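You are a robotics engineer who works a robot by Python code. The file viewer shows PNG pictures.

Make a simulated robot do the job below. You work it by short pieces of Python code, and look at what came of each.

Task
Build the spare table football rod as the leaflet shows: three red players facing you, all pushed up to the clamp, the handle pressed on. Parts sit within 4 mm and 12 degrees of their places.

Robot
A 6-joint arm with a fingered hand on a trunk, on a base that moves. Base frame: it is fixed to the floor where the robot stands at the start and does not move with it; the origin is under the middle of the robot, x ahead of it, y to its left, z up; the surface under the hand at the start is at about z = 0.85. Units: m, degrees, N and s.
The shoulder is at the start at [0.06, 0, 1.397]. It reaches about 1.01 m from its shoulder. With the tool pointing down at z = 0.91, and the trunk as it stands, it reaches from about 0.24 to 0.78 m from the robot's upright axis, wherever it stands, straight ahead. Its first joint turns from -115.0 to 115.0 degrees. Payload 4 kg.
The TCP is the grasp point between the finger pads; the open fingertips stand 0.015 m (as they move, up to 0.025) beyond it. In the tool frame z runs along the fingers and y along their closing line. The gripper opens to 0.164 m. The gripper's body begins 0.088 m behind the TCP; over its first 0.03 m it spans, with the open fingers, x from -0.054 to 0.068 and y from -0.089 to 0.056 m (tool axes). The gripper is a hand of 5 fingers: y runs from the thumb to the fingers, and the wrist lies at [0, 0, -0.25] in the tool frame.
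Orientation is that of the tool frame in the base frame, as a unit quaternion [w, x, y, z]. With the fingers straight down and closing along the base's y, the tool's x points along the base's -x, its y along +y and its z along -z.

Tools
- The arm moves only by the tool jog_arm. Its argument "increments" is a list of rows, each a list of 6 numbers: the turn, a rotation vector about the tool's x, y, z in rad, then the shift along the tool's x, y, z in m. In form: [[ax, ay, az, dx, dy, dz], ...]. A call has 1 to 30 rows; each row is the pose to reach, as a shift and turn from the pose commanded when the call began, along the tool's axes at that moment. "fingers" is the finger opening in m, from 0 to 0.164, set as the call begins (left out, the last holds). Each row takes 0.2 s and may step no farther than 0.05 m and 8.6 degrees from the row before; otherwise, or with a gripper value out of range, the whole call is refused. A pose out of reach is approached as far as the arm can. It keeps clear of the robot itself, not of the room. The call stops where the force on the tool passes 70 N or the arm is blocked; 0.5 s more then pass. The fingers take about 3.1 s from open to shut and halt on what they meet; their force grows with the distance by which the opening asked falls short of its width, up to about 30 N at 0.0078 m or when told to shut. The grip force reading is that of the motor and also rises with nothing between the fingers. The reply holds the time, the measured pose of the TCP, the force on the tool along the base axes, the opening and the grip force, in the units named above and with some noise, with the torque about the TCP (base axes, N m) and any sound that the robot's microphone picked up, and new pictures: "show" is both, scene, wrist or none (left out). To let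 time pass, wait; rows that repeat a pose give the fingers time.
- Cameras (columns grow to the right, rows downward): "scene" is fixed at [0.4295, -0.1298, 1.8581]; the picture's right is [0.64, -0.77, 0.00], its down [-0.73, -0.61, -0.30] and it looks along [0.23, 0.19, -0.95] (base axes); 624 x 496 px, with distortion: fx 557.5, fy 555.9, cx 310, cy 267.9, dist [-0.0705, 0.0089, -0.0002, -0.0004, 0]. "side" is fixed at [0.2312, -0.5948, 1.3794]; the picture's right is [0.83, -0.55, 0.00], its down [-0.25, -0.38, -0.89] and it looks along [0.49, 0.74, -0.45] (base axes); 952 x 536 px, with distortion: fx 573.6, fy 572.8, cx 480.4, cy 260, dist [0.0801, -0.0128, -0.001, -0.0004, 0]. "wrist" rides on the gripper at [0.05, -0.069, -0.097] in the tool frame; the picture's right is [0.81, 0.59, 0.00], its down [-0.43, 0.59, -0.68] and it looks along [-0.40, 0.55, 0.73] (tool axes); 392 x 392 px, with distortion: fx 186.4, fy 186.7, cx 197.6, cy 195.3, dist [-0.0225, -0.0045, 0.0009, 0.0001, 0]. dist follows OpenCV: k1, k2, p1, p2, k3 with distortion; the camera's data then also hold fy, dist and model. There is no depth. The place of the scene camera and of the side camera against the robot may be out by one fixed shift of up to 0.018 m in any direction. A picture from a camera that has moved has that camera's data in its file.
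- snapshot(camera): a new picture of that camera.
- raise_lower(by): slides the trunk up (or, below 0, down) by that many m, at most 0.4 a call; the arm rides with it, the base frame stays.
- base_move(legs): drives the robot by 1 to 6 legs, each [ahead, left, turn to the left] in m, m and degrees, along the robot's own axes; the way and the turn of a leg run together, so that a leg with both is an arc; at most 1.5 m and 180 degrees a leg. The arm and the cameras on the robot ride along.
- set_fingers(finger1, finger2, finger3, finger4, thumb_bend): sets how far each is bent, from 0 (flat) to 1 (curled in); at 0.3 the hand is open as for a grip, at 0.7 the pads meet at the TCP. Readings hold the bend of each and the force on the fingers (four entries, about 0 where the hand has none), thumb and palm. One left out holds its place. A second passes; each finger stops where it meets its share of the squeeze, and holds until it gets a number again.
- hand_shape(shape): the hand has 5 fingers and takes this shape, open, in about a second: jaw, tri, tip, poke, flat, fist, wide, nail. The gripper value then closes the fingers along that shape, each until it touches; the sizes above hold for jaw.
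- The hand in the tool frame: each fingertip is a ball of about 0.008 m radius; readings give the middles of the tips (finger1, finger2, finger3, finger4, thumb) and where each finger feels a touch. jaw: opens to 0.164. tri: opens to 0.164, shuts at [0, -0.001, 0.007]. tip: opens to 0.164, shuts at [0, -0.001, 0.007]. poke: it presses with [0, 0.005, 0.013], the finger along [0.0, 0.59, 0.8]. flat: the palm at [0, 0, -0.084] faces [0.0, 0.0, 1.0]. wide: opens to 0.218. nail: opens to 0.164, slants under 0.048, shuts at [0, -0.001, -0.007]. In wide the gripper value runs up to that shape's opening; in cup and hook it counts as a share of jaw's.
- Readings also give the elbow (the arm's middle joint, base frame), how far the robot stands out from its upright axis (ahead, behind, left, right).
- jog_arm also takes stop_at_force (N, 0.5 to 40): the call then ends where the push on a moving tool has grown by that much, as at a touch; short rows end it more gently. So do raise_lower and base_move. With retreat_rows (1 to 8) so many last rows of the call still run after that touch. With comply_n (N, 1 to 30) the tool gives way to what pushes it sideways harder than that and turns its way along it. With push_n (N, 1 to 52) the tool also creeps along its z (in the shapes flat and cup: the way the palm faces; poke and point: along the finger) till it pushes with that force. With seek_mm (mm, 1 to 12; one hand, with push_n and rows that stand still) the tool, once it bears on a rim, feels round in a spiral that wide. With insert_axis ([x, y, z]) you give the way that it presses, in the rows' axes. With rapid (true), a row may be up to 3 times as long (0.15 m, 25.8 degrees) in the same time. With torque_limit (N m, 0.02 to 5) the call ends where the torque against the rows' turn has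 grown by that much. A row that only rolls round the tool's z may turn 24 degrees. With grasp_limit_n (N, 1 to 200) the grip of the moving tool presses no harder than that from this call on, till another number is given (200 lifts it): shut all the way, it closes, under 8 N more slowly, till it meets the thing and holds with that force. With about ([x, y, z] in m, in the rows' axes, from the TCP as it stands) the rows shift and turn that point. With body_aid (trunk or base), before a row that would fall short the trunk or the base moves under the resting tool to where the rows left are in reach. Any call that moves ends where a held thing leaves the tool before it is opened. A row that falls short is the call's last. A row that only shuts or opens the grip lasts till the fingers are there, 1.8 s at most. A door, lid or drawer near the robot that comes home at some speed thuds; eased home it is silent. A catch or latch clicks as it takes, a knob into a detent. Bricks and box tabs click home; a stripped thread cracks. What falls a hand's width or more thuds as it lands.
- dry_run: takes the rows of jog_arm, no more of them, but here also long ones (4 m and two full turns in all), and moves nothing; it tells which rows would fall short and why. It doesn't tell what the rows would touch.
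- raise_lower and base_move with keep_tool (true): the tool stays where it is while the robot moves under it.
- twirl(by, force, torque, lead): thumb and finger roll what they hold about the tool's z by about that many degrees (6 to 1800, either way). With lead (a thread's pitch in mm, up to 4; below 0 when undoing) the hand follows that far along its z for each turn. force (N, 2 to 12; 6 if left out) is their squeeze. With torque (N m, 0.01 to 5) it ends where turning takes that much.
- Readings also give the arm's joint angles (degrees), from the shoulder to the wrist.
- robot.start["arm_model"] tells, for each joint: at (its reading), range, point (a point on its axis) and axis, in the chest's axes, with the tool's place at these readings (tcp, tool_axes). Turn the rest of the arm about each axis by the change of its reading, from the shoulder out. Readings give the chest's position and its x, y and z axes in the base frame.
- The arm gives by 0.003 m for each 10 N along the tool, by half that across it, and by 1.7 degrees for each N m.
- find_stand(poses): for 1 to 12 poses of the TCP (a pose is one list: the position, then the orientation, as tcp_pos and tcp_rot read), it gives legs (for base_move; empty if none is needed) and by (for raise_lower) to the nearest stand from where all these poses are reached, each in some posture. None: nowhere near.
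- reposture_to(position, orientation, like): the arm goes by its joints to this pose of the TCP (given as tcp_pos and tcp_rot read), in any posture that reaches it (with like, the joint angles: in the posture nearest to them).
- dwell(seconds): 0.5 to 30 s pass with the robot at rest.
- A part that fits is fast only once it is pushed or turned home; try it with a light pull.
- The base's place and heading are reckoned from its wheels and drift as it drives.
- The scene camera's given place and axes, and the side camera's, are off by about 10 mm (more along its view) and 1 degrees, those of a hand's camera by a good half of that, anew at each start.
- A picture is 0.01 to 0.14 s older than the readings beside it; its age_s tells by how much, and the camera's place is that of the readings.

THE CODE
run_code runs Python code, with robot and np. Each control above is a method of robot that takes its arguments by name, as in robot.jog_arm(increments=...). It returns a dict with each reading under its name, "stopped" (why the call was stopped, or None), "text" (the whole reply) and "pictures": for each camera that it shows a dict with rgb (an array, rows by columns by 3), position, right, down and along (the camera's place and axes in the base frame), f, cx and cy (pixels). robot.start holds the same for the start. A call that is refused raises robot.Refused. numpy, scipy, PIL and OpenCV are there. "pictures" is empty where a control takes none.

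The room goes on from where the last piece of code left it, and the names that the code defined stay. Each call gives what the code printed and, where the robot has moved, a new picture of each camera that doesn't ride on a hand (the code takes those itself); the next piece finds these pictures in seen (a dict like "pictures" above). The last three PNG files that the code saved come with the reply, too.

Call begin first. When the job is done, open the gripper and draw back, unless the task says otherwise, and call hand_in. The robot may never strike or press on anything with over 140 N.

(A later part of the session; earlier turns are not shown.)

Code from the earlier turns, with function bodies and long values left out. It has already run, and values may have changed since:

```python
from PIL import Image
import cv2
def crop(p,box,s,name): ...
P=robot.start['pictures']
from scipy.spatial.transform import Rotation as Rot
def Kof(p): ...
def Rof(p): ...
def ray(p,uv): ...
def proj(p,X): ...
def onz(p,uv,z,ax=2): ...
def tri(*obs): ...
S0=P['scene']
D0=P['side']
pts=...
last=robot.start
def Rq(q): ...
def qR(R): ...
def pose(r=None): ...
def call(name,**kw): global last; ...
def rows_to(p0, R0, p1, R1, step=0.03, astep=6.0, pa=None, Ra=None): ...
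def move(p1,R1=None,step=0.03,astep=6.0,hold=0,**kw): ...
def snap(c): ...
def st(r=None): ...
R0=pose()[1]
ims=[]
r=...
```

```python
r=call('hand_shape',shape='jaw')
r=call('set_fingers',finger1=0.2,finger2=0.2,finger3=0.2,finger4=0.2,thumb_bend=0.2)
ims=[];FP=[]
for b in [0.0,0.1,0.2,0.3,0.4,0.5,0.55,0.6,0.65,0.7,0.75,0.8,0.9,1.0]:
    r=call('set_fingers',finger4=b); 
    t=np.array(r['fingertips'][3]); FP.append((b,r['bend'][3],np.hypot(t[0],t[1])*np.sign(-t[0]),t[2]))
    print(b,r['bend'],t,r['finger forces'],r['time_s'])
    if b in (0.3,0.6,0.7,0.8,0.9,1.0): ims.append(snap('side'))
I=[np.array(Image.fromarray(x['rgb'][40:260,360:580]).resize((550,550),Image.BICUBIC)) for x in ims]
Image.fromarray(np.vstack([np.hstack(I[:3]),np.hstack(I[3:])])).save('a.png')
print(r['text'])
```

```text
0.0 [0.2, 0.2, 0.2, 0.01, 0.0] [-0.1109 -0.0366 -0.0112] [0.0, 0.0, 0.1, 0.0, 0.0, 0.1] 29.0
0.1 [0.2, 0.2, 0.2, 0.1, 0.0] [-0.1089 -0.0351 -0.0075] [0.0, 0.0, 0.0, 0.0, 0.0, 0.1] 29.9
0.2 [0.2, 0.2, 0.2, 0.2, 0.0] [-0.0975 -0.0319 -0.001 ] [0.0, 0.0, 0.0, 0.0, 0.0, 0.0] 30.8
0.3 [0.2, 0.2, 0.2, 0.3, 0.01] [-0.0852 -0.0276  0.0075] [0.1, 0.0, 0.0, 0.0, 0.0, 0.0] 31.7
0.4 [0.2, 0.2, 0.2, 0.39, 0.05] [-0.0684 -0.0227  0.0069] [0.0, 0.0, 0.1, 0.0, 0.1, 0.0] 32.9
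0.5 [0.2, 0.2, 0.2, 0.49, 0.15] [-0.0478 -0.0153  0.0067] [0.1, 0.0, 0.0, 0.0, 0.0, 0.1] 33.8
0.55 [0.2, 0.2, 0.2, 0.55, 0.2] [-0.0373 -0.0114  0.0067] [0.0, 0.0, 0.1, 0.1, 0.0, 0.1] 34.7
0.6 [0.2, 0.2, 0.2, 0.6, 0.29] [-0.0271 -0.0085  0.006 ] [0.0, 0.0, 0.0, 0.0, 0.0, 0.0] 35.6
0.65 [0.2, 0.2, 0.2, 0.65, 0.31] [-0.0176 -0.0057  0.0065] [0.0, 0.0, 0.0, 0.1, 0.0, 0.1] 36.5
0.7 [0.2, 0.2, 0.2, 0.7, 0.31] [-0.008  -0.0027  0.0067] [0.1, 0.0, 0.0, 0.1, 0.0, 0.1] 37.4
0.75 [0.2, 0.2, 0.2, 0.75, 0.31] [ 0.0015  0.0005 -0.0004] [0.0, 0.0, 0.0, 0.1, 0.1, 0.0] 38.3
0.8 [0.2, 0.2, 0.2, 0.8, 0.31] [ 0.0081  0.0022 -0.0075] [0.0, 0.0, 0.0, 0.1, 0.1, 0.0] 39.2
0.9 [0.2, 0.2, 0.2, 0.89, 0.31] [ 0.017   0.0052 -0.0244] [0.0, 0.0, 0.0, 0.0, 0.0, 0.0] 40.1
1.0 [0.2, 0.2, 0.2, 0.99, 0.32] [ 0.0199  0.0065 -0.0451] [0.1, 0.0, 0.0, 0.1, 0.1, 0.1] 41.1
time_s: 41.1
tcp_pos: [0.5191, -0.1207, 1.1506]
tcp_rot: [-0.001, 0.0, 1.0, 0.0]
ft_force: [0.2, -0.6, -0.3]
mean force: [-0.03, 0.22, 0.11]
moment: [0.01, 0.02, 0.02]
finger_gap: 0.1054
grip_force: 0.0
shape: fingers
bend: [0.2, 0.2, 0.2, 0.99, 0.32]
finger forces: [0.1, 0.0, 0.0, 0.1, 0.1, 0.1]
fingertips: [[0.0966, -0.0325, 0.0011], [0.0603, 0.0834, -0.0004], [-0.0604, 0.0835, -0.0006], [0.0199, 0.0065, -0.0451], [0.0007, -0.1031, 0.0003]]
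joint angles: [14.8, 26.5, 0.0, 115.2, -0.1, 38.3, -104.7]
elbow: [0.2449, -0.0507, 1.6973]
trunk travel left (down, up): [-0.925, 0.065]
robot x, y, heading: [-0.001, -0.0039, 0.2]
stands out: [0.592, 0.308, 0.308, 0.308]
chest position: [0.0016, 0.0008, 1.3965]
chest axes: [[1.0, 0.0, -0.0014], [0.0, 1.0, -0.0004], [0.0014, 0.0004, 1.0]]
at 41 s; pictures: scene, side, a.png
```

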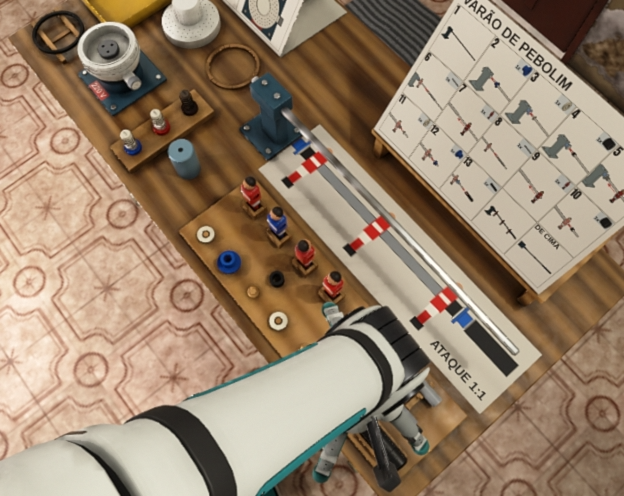

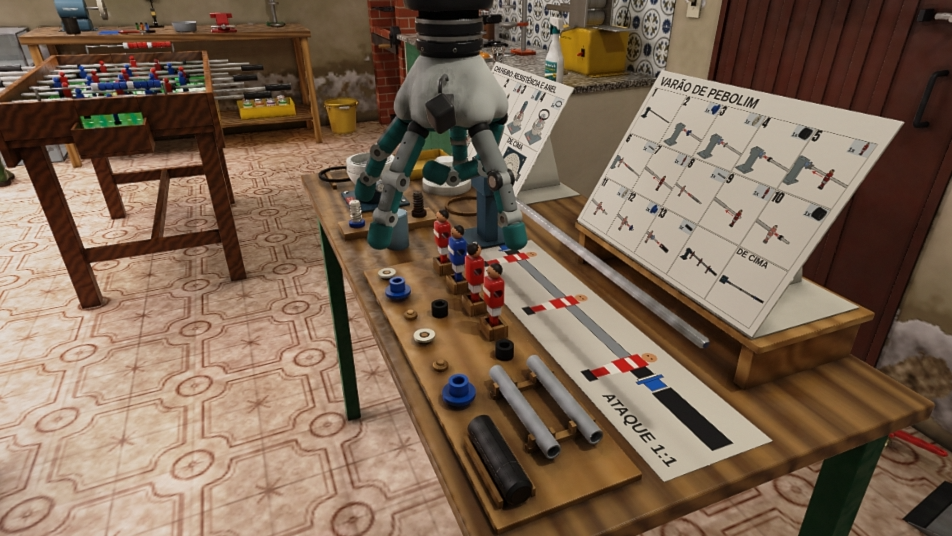

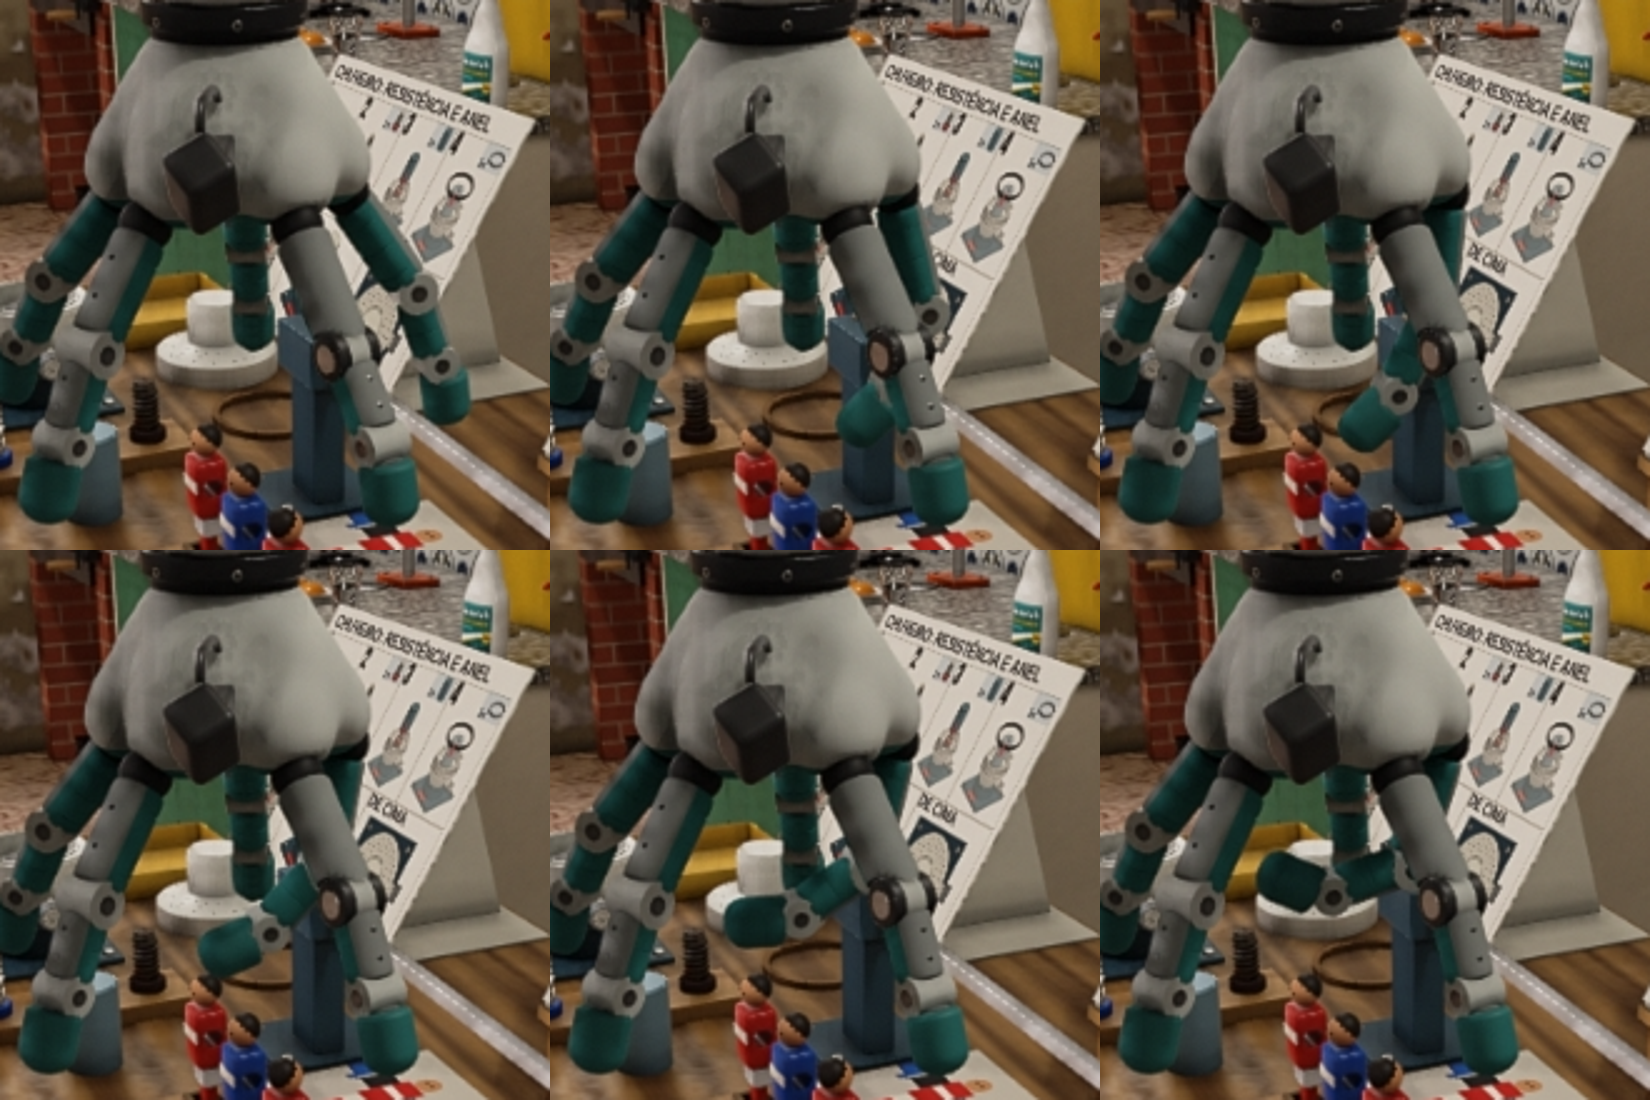

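```python
r=call('hand_shape',shape='jaw')
AM=robot.start['arm_model']
def fk(q):
    R=np.array(AM['tool_axes']).T; p=np.array(AM['tcp']); pts=[np.array(x) for x in AM['point']]
    for i in [6,5,4,3,1,0]:
        Q=Rot.from_rotvec(np.array(AM['axis'][i])*np.radians(q[i]-AM['at'][i])).as_matrix(); c=np.array(AM['point'][i])
        p=c+Q@(p-c); R=Q@R
        for j in range(i+1,7): pts[j]=c+Q@(pts[j]-c)
    return p,R,pts
from scipy.optimize import least_squares
LIM=np.array(AM['range']); IDX=[0,1,3,4,5,6]
def ik(p,R,chest,head=0,q0=None):
    C=Rot.from_euler('z',head,degrees=True).as_matrix(); pc=C.T@(np.array(p)-chest); Rc=C.T@R
    w=pc-0.25*Rc[:,2]-np.array([0.0585,-0.002,0.0004]); rr=np.hypot(w[0],w[1]); d=np.linalg.norm(w)
    L1,L2=0.355,0.4064
    if d>L1+L2-0.002: return None
    q1=-np.degrees(np.arctan2(w[1],w[0]))
    a1=np.degrees(np.arccos((L1**2+d*d-L2**2)/(2*L1*d))); ai=np.degrees(np.arccos((L1**2+L2**2-d*d)/(2*L1*L2)))
    q2=90-np.degrees(np.arctan2(w[2],rr))-a1-6.2; q4=(180-ai)+(115.45-(180-81.4))+0
    q4=(180-ai)+ (115.45-103.65)
    def Rz(a): return Rot.from_euler('z',a,degrees=True).as_matrix()
    def Ry(a): return Rot.from_euler('y',a,degrees=True).as_matrix()
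    Rf=Rz(-q1)@Ry(q2+q4)
    M=Rf.T@Rc
    b=np.degrees(np.arccos(np.clip(M[2,2],-1,1))); a=np.degrees(np.arctan2(M[1,2],M[0,2]))
    sols=[]
    for aa,bb in((a,b),((a+360)%360-180,-b)):
        N=(Rz(aa)@Ry(bb)).T@M; c=np.degrees(np.arctan2(N[1,0],N[0,0]))
        sols.append(np.array([q1,q2,0,q4,aa,bb,(c-90+180)%360-180]))
    return sols
p,R=pose(); print(ik(p,R,np.array(last['chest position'])),last['joint angles'])
p,R=pose(robot.start); print(ik(p,R,np.array(last['chest position'])),robot.start['joint angles'])
def Rt(t):
    t=np.array(t,float);t/=np.linalg.norm(t); x=np.cross([0,1,0.01],t);x/=np.linalg.norm(x); return np.array([x,np.cross(t,x),t]).T
s=.7071
tests={'bush2':((.536,-.006,.89),(s,0,-s)),'bush1':((.536,.272,.89),(s,0,-s)),'wash1':((.54,.352,.87),(s,0,-s)),'topfirst':((.773,-.18,1),(.3,-s,-.64)),'botfirst':((.773,-.18,1),(.5,s,-.5)),'botfirst2':((.773,-.18,1),(.35,s,-.61)),'clamp':((.773,.37,1),(0,0,-1)),'clamp45':((.773,.38,1),(0,s,-s)),'tube':((.773,-.25,1),(0,0,-1)),'handle':((.53,-.13,.88),(0,0,-1)),'p1':((.645,.334,.95),(0,0,-1))}
for ub,vb in[(0.08,0),(0.12,0),(0.12,-0.08),(0.15,-0.05)]:
    print(ub,vb)
    for k,(p,t) in tests.items():
        o=ik(p,Rt(t),np.array([ub,vb,1.397])); print('  ',k,None if o is None else o[0][[0,1,3,4,5]].round())
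```

```text
[array([  14.5777,   26.9017,    0.    ,  114.972 ,   -0.0466,   38.2372, -104.5411]), array([ 14.5777,  26.9017,   0.    , 114.972 , 179.9534, -38.2372,  75.4589])] [14.8, 26.5, 0.0, 115.2, -0.1, 38.3, -104.7]
[array([-22.024 ,  15.3135,   0.    , 115.1261,   0.0564,  49.6667, -68.0126]), array([ -22.024 ,   15.3135,    0.    ,  115.1261, -179.9436,  -49.6667,  111.9874])] [-21.7, 14.8, 0.0, 115.5, 0.0, 49.7, -68.3]
0.08 0
   bush2 [  1.  75. 129. 179.  69.]
   bush1 [ -51.   71.  113. -132.   48.]
   wash1 [ -58.   76.  100. -119.   43.]
   topfirst [  0.  67.  86. -88.  45.]
   botfirst [35. 78. 66. 72. 66.]
   botfirst2 [33. 79. 60. 59. 67.]
   clamp [-30.  85.  32.   0.  64.]
   clamp45 [-18.  78.  57.  63.  49.]
   tube [21. 71. 59.  0. 50.]
   handle [ 18.  62. 112.   0.   6.]
   p1 [-34.  66.  78.   0.  36.]
0.12 0
   bush2 [  1.  78. 133. 179.  76.]
   bush1 [ -57.   72.  117. -130.   50.]
   wash1 [ -62.   75.  104. -116.   44.]
   topfirst [  0.  63.  95. -93.  45.]
   botfirst [37. 75. 75. 72. 65.]
   botfirst2 [35. 74. 70. 60. 65.]
   clamp [-32.  74.  51.   0.  54.]
   clamp45 [-19.  72.  70.  69.  46.]
   tube [23. 65. 72.  0. 44.]
   handle [ 20.  61. 118.   0.   1.]
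   p1 [-36.  63.  86.   0.  31.]
0.12 -0.08
   bush2 [ -23.   77.  132. -163.   72.]
   bush1 [ -63.   72.  107. -116.   44.]
   wash1 [ -67.   78.   91. -101.   42.]
   topfirst [ -9.  64.  94. -85.  48.]
   botfirst [30. 70. 86. 81. 61.]
   botfirst2 [29. 69. 81. 68. 59.]
   clamp None
   clamp45 [-26.  76.  60.  67.  44.]
   tube [16. 61. 79.  0. 40.]
   handle [  8.  61. 121. 180.   2.]
   p1 [-42.  68.  73.   0.  39.]
0.15 -0.05
   bush2 [ -17.   80.  135. -168.   79.]
   bush1 [ -65.   71.  113. -119.   47.]
   wash1 [ -69.   76.   98. -105.   43.]
   topfirst [ -6.  61. 100. -91.  47.]
   botfirst [35. 70. 88. 78. 62.]
   botfirst2 [33. 68. 84. 65. 60.]
   clamp [-37.  75.  50.   0.  55.]
   clamp45 [-24.  71.  72.  74.  42.]
   tube [19. 59. 84.  0. 37.]
   handle [ 14.  61. 124. 180.   5.]
   p1 [-41.  63.  84.   0.  32.]
at 42 s; pictures: scene, side
```

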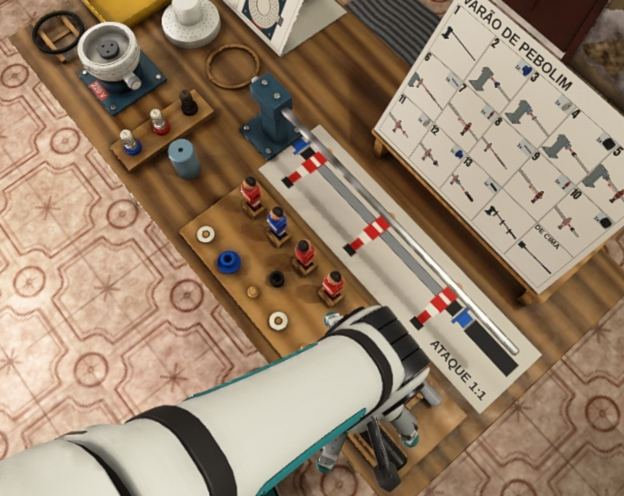

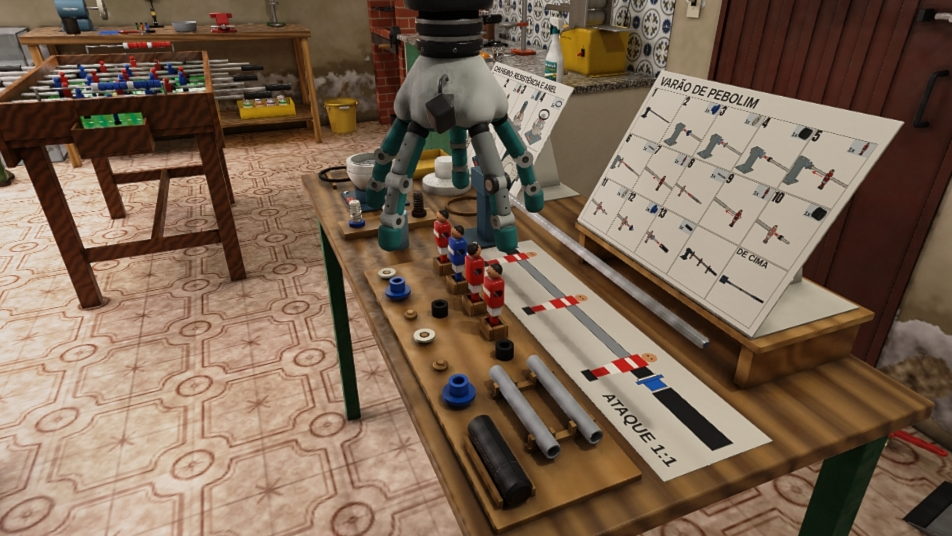

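```python
r=call('base_move',legs=[[0.12,-0.02,0]]); st(); print(r['robot x, y, heading'],r['chest position'])
TH=np.radians(-9.5)
U=np.array([np.cos(TH),np.sin(TH),0]);V=np.array([-np.sin(TH),np.cos(TH),0]);Z=np.array([0,0,1.])
def W(u,v,z): return u*U+v*V+z*Z
def T(p): p=np.array(p); return np.stack([p@U,p@V,p@Z],-1)
def nrm(a): a=np.array(a,float); return a/np.linalg.norm(a)
def dirt(deg): return np.array([np.cos(np.radians(deg)),np.sin(np.radians(deg)),0])
def Rtool(t,deg,d):
    # tool z along t; the tool's direction at angle deg (in its xy plane) points toward world d
    t=nrm(t); e=nrm(d-t*(d@t)); A=np.array([dirt(deg),np.cross([0,0,1],dirt(deg)),[0,0,1]]).T
    return np.array([e,np.cross(t,e),t]).T@A.T
def ikn(p,R):
    o=ik(p,R,np.array(last['chest position']),last['robot x, y, heading'][2])
    return None if o is None else [x[[0,1,3,4,5,6]].round() for x in o]
p,R=pose(); w=snap('wrist'); 
CAMP=R.T@(w['position']-p); CAMR=Rof(w)@R; print(CAMP,CAMR)
VIEWS=[]
def view(tag=''):
    r=call('dwell',seconds=0.5)
    d=dict(tag=tag,pose=pose(),tips=np.array(last['fingertips']),wrist=snap('wrist'),side=snap('side'),scene=snap('scene'))
    VIEWS.append(d); return d
r=call('hand_shape',shape='wide')
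# camera on the robot's side of the hand, looking toward the leaflet
R1=Rtool(W(0.5,0,-0.87),-54,-U)
print(ikn(W(0.66,0.1,1.22),R1),last['joint angles'])
```

```text
t 43.9 p [0.6379, -0.1389, 1.1504] q [-0.002, -0.001, 1.0, 0.0] F [0.1, -1.0, 0.0] gap 0.1638 gf 0.1 ff [0.1, 0.0, 0.0, 0.1, 0.0, 0.0] J [14.8, 26.6, 0.0, 115.1, -0.1, 38.4, -104.7]
[0.1184, -0.0195, 0.2] [0.121, -0.02, 1.3959]
[ 0.0497 -0.0694 -0.0975] [[ 0.8096  0.5868  0.0008]
 [-0.4315  0.5963 -0.6768]
 [-0.3977  0.5477  0.7361]]
[array([ -5.,  10., 134., -45.,  10.,  21.]), array([  -5.,   10.,  134.,  135.,  -10., -159.])] [14.8, 26.5, 0.0, 115.2, -0.1, 38.3, -104.7]
at 45 s; pictures: scene, side
```

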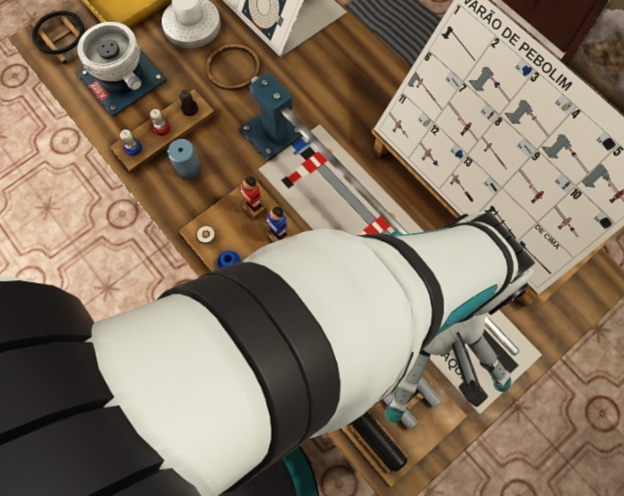

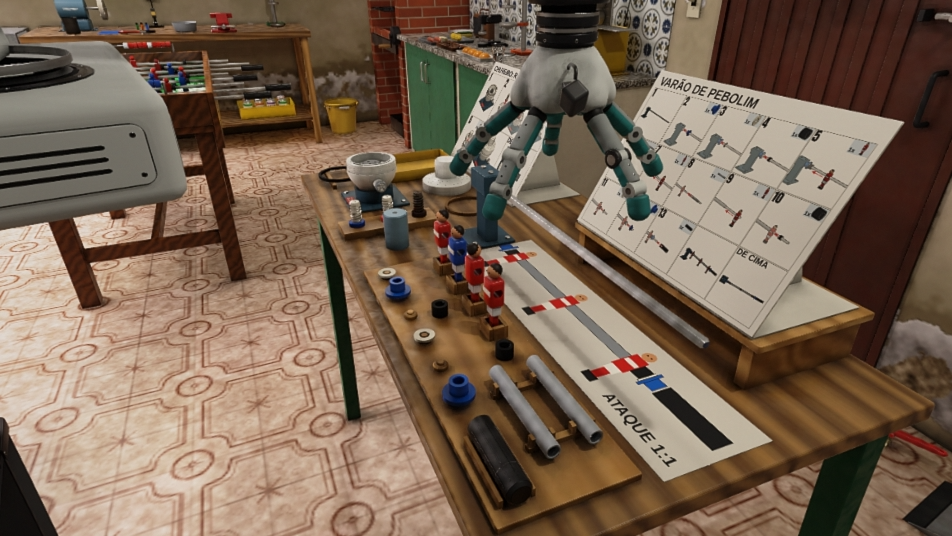

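```python
def Rcam(look,pos_dir):
    pass
R1=Rtool(W(0.26,0,-0.966),-54,-U)
r=move(W(0.70,0.0,1.2),R1); st()
r=move(W(0.79,0.13,1.17),R1); a=view('leaf1')
r=move(W(0.77,0.2,1.08),R1); b=view('leaf2')
r=move(W(0.77,0.02,1.08),R1); c=view('leaf3')
crop(a['wrist'],(40,0,352,300),4,'a.png');crop(b['wrist'],(40,0,352,300),4,'b.png');crop(c['wrist'],(40,0,352,300),4,'c.png')
```

```text
t 47.5 p [0.6908, -0.1141, 1.2002] q [0.122, 0.522, 0.843, 0.051] F [-0.3, 0.2, -0.5] gap 0.2173 gf 0.0 ff [0.1, 0.1, 0.1, 0.0, 0.0, 0.0] J [10.9, 19.6, 0.0, 118.4, 1.1, 26.7, -38.1]
at 54 s; pictures: scene, side, a.png, b.png, c.png
```

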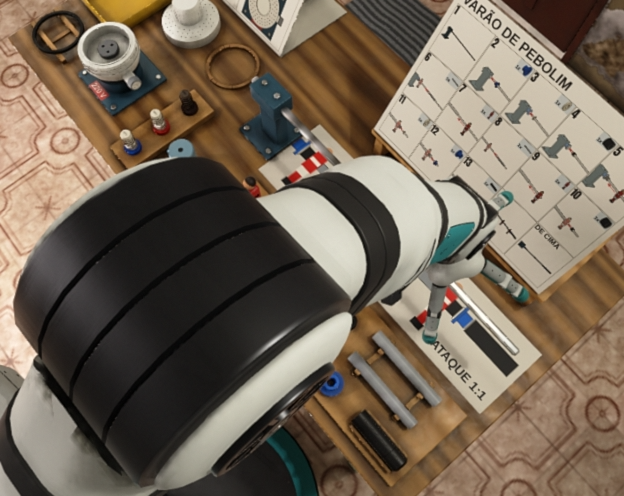

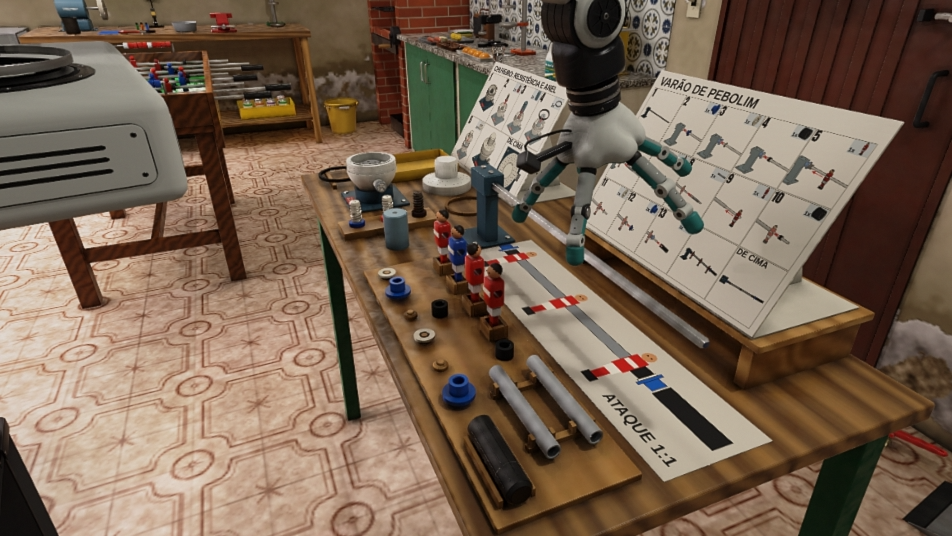

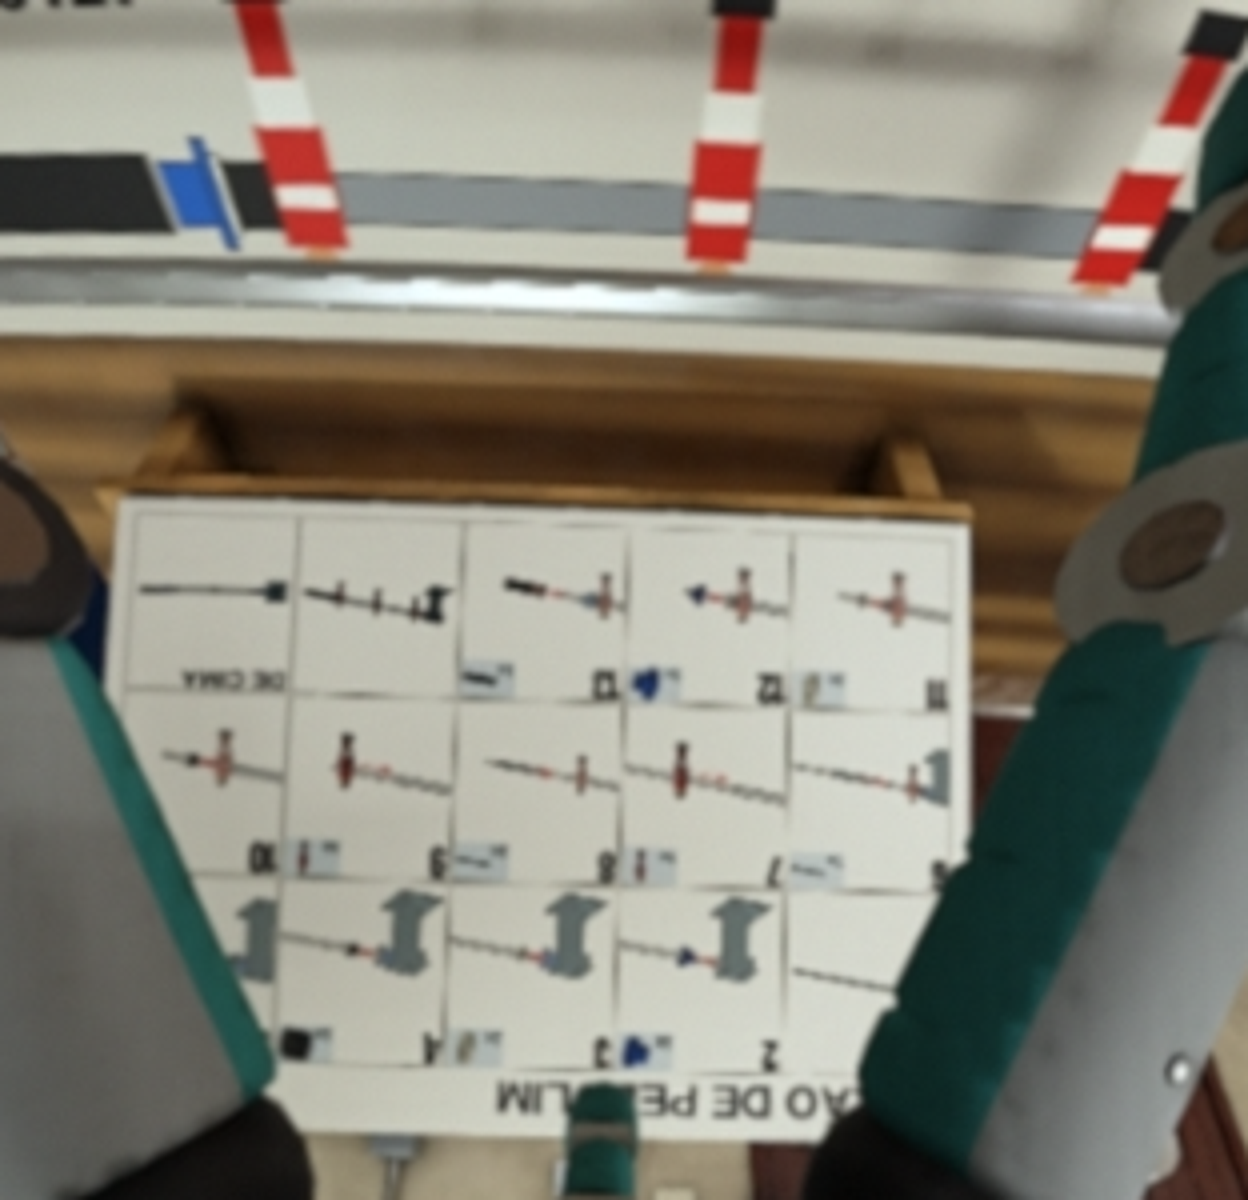

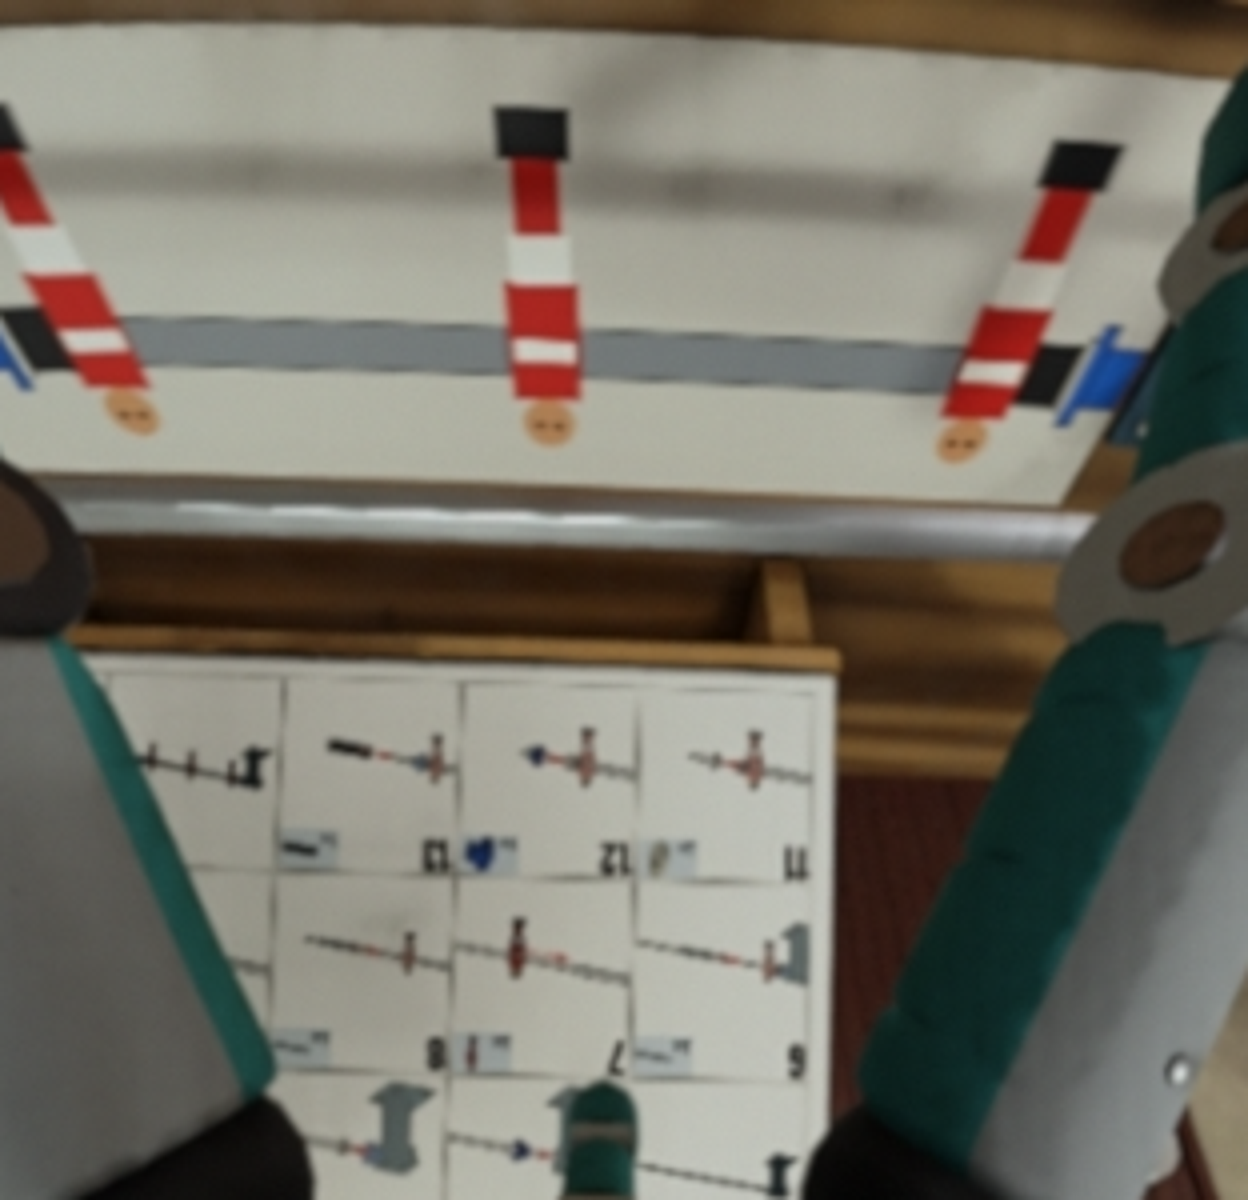

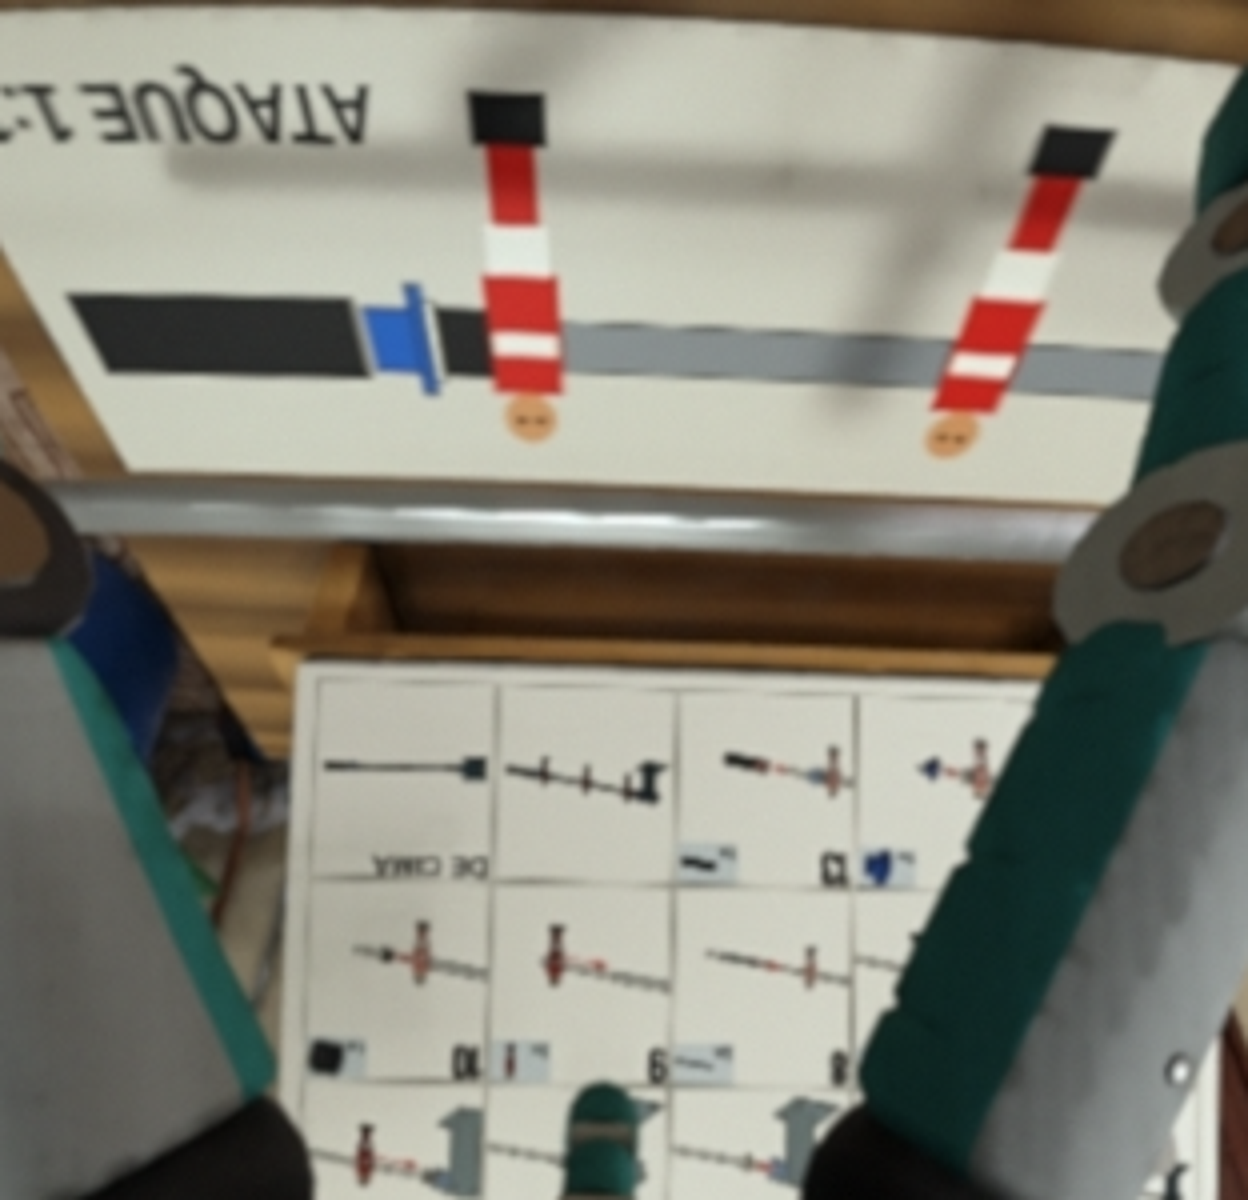

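```python
def dhor(a): return np.cos(np.radians(a))*U+np.sin(np.radians(a))*V
r=move(W(0.74,0.05,1.13),R1)
plan=[((0.70,0.15,1.13),(0,0,-1),180),((0.62,0.15,1.12),(-0.3,0,-1),180),((0.70,0.05,1.12),(0,-0.3,-1),-120),((0.70,0.15,1.12),(0,-0.4,-1),-90),((0.70,-0.1,1.1),(0,-0.4,-1),-90),
((0.72,0.1,1.13),(0,0,-1),-50),((0.72,0.0,1.13),(0.2,0,-1),-40),((0.70,0.05,1.13),(0,0,-1),-130),((0.70,0.2,1.13),(0,0.3,-1),140),((0.70,0.2,1.13),(0,0.4,-1),90),((0.70,-0.05,1.1),(0,0.4,-1),90)]
for p,t,a in plan:
    R=Rtool(W(*t),-54,dhor(a)); print(p,ikn(W(*p),R))
```

```text
(0.7, 0.15, 1.13) [array([ -5.,  37., 102.,   0.,  42., -21.]), array([  -5.,   37.,  102., -180.,  -42.,  159.])]
(0.62, 0.15, 1.12) [array([ -6.,  38., 103.,   5.,  55., -24.]), array([  -6.,   38.,  103., -175.,  -55.,  156.])]
(0.7, 0.05, 1.12) [array([ -2.,  38., 103., -23.,  45., -65.]), array([ -2.,  38., 103., 157., -45., 115.])]
(0.7, 0.15, 1.12) [array([-14.,  44.,  94., -25.,  54., -85.]), array([-14.,  44.,  94., 155., -54.,  95.])]
(0.7, -0.1, 1.1) [array([ 12.,  40., 105., -35.,  40., -99.]), array([ 12.,  40., 105., 145., -40.,  81.])]
(0.72, 0.1, 1.13) [array([   0.,   38.,  100.,    0.,   42., -157.]), array([   0.,   38.,  100., -180.,  -42.,   23.])]
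(0.72, 0.0, 1.13) [array([  11.,   32.,  111.,    1.,   25., -177.]), array([  11.,   32.,  111., -179.,  -25.,    3.])]
(0.7, 0.05, 1.13) [array([  5.,  35., 105.,   0.,  40., -82.]), array([   5.,   35.,  105., -180.,  -40.,   98.])]
(0.7, 0.2, 1.13) [array([ -3.,  37., 103.,  26.,  39.,  -5.]), array([  -3.,   37.,  103., -154.,  -39.,  175.])]
(0.7, 0.2, 1.13) [array([ -1.,  38., 104.,  35.,  40.,  38.]), array([  -1.,   38.,  104., -145.,  -40., -142.])]
(0.7, -0.05, 1.1) [array([ 26.,  43., 100.,  29.,  47.,  16.]), array([  26.,   43.,  100., -151.,  -47., -164.])]
at 55 s; pictures: scene, side
```

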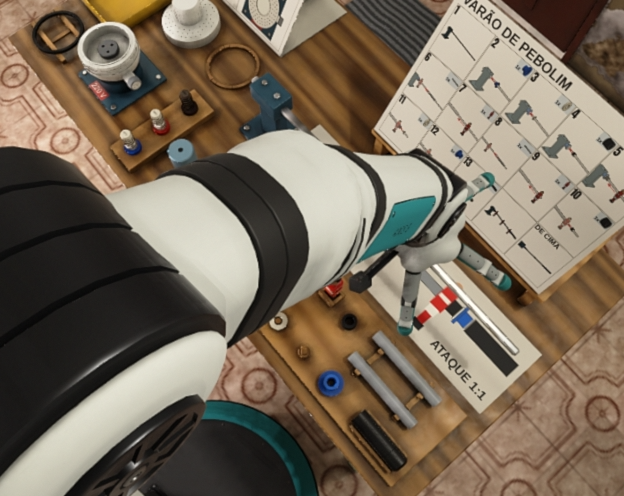

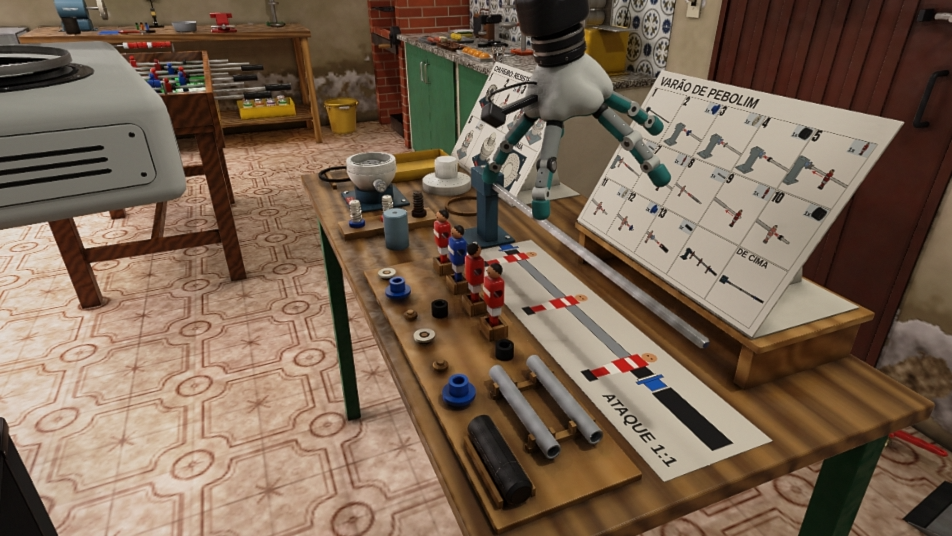

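```python
plan=[((0.70,0.15,1.12),(0,0,-1),180),((0.62,0.15,1.11),(-0.3,0,-1),180),((0.60,-0.05,1.06),(-0.3,0,-1),180),((0.70,0.05,1.12),(0,-0.3,-1),-120),((0.70,0.15,1.12),(0,-0.4,-1),-90),((0.62,0.25,1.12),(0,-0.4,-1),-90),((0.74,-0.1,1.1),(0,-0.4,-1),-90),
((0.72,0.1,1.12),(0,0,-1),-50),((0.72,0.0,1.12),(0.2,0,-1),-55),((0.70,0.05,1.13),(0,0,-1),-130),((0.70,0.2,1.12),(0,0.3,-1),140),((0.70,0.2,1.12),(0,0.4,-1),90),((0.70,-0.05,1.1),(0,0.4,-1),90)]
for p,t,a in plan:
    R=Rtool(W(*t),-54,dhor(a)); r=move(W(*p),R); view('cal'); 
    if r['stopped']: break
st()
I=[v['wrist']['rgb'] for v in VIEWS]
while len(I)%4: I.append(I[0]*0)
Image.fromarray(np.vstack([np.hstack(I[i:i+4]) for i in range(0,len(I),4)])).save('a.png')
```

```text
t 91.8 p [0.6827, -0.1663, 1.1005] q [-0.177, 0.956, 0.225, 0.07] F [0.5, 0.1, -0.1] gap 0.2173 gf 0.1 ff [0.0, 0.0, 0.0, 0.0, 0.0, 0.0] J [26.1, 42.6, 0.0, 100.1, 28.9, 47.8, 15.7]
at 92 s; pictures: scene, side, a.png
```

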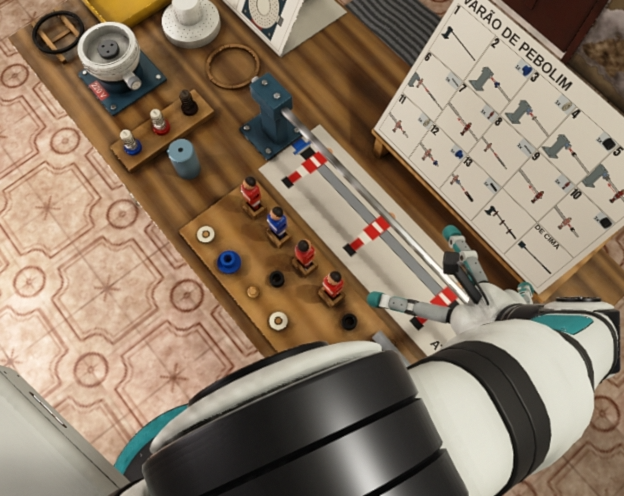

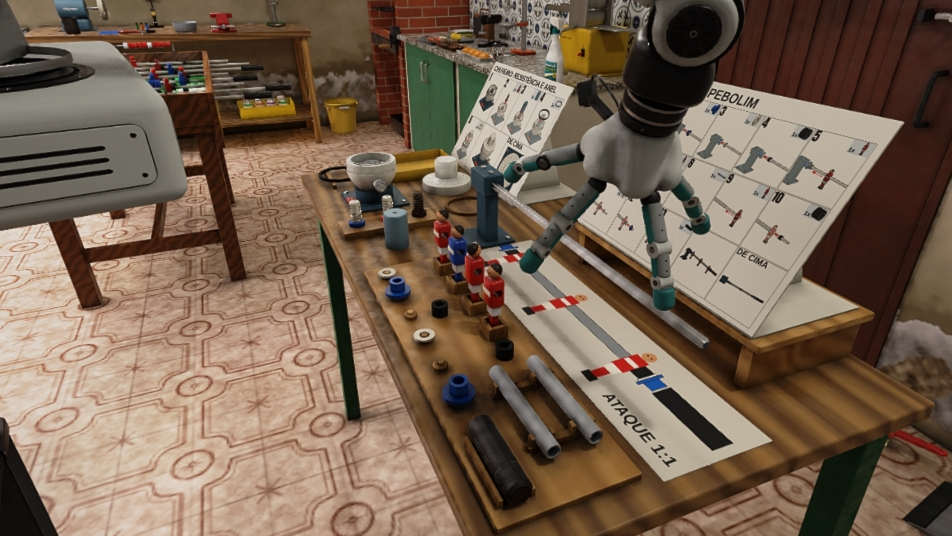

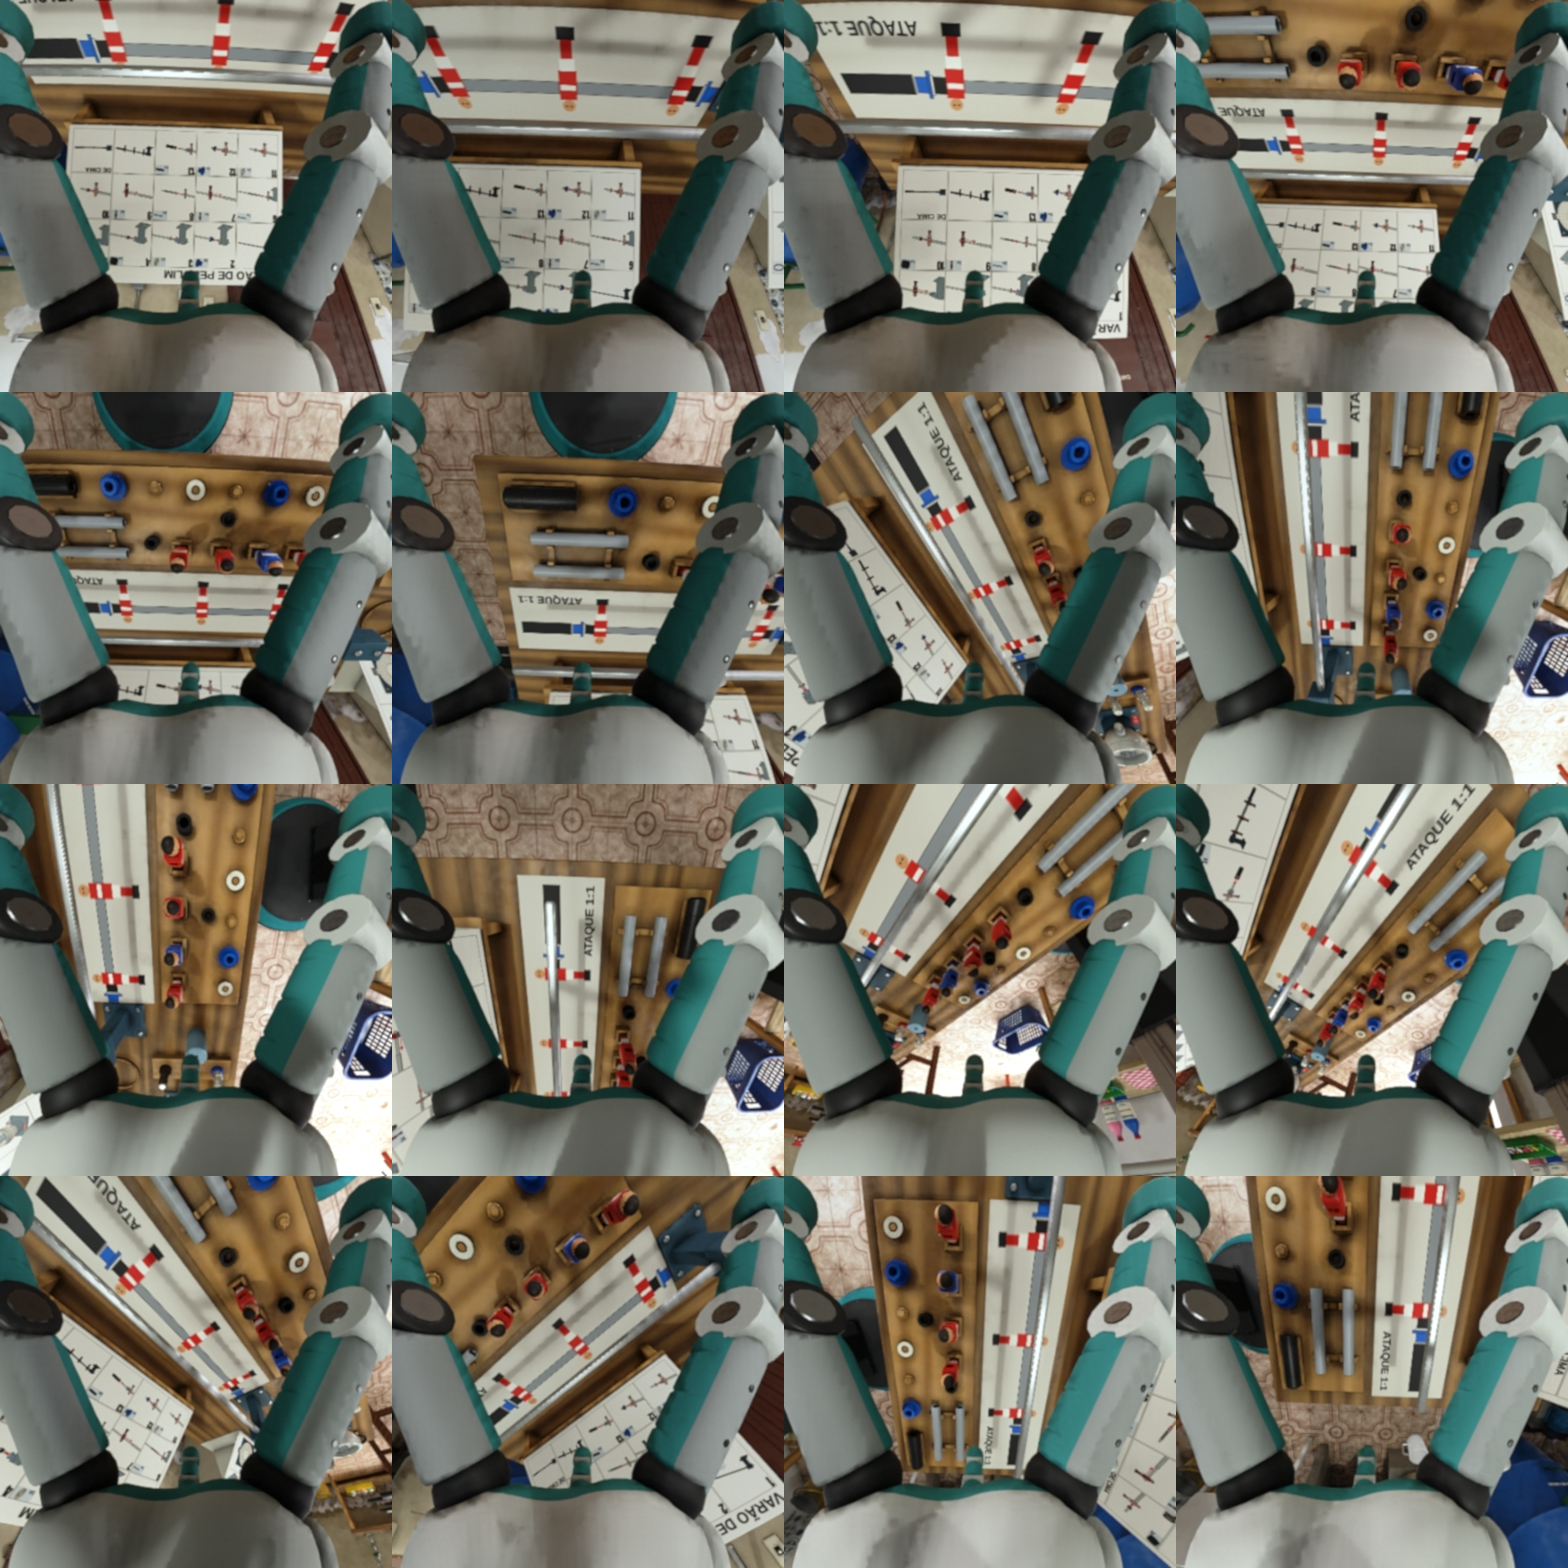

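```python
def warp(p,X,e1,e2,h1,h2,res):
    a=np.arange(-round(h1/res),round(h1/res)+1)*res; b=np.arange(-round(h2/res),round(h2/res)+1)*res
    A,B=np.meshgrid(a,b); Pp=X+A[...,None]*e1+B[...,None]*e2
    Xc=(Pp-p['position'])@Rof(p).T; x=Xc[...,0]/Xc[...,2]; y=Xc[...,1]/Xc[...,2]
    k1,k2,p1,p2,k3=p['dist']; r2=x*x+y*y; s=1+k1*r2+k2*r2*r2
    xd=x*s+2*p1*x*y+p2*(r2+2*x*x); yd=y*s+p1*(r2+2*y*y)+2*p2*x*y
    mx=(p['f']*xd+p['cx']).astype(np.float32); my=(p['fy']*yd+p['cy']).astype(np.float32)
    bad=(Xc[...,2]<0.01)|(r2>3); mx[bad]=-10
    return cv2.remap(p['rgb'],mx,my,cv2.INTER_CUBIC)
c=W(0.70,0.1,0.874)
o1=warp(D0,c,-V,-U,0.36,0.22,0.001);o2=warp(S0,c,-V,-U,0.36,0.22,0.001)
c=W(0.70,0.1,0.86)
o3=warp(VIEWS[3]['wrist'],c,-V,-U,0.36,0.22,0.001);o4=warp(VIEWS[14]['wrist'],c,-V,-U,0.36,0.22,0.001)
Image.fromarray(np.vstack([np.hstack([o1,o2]),np.hstack([o3,o4])])).save('a.png')
```

```text
at 92 s; pictures: a.png
```

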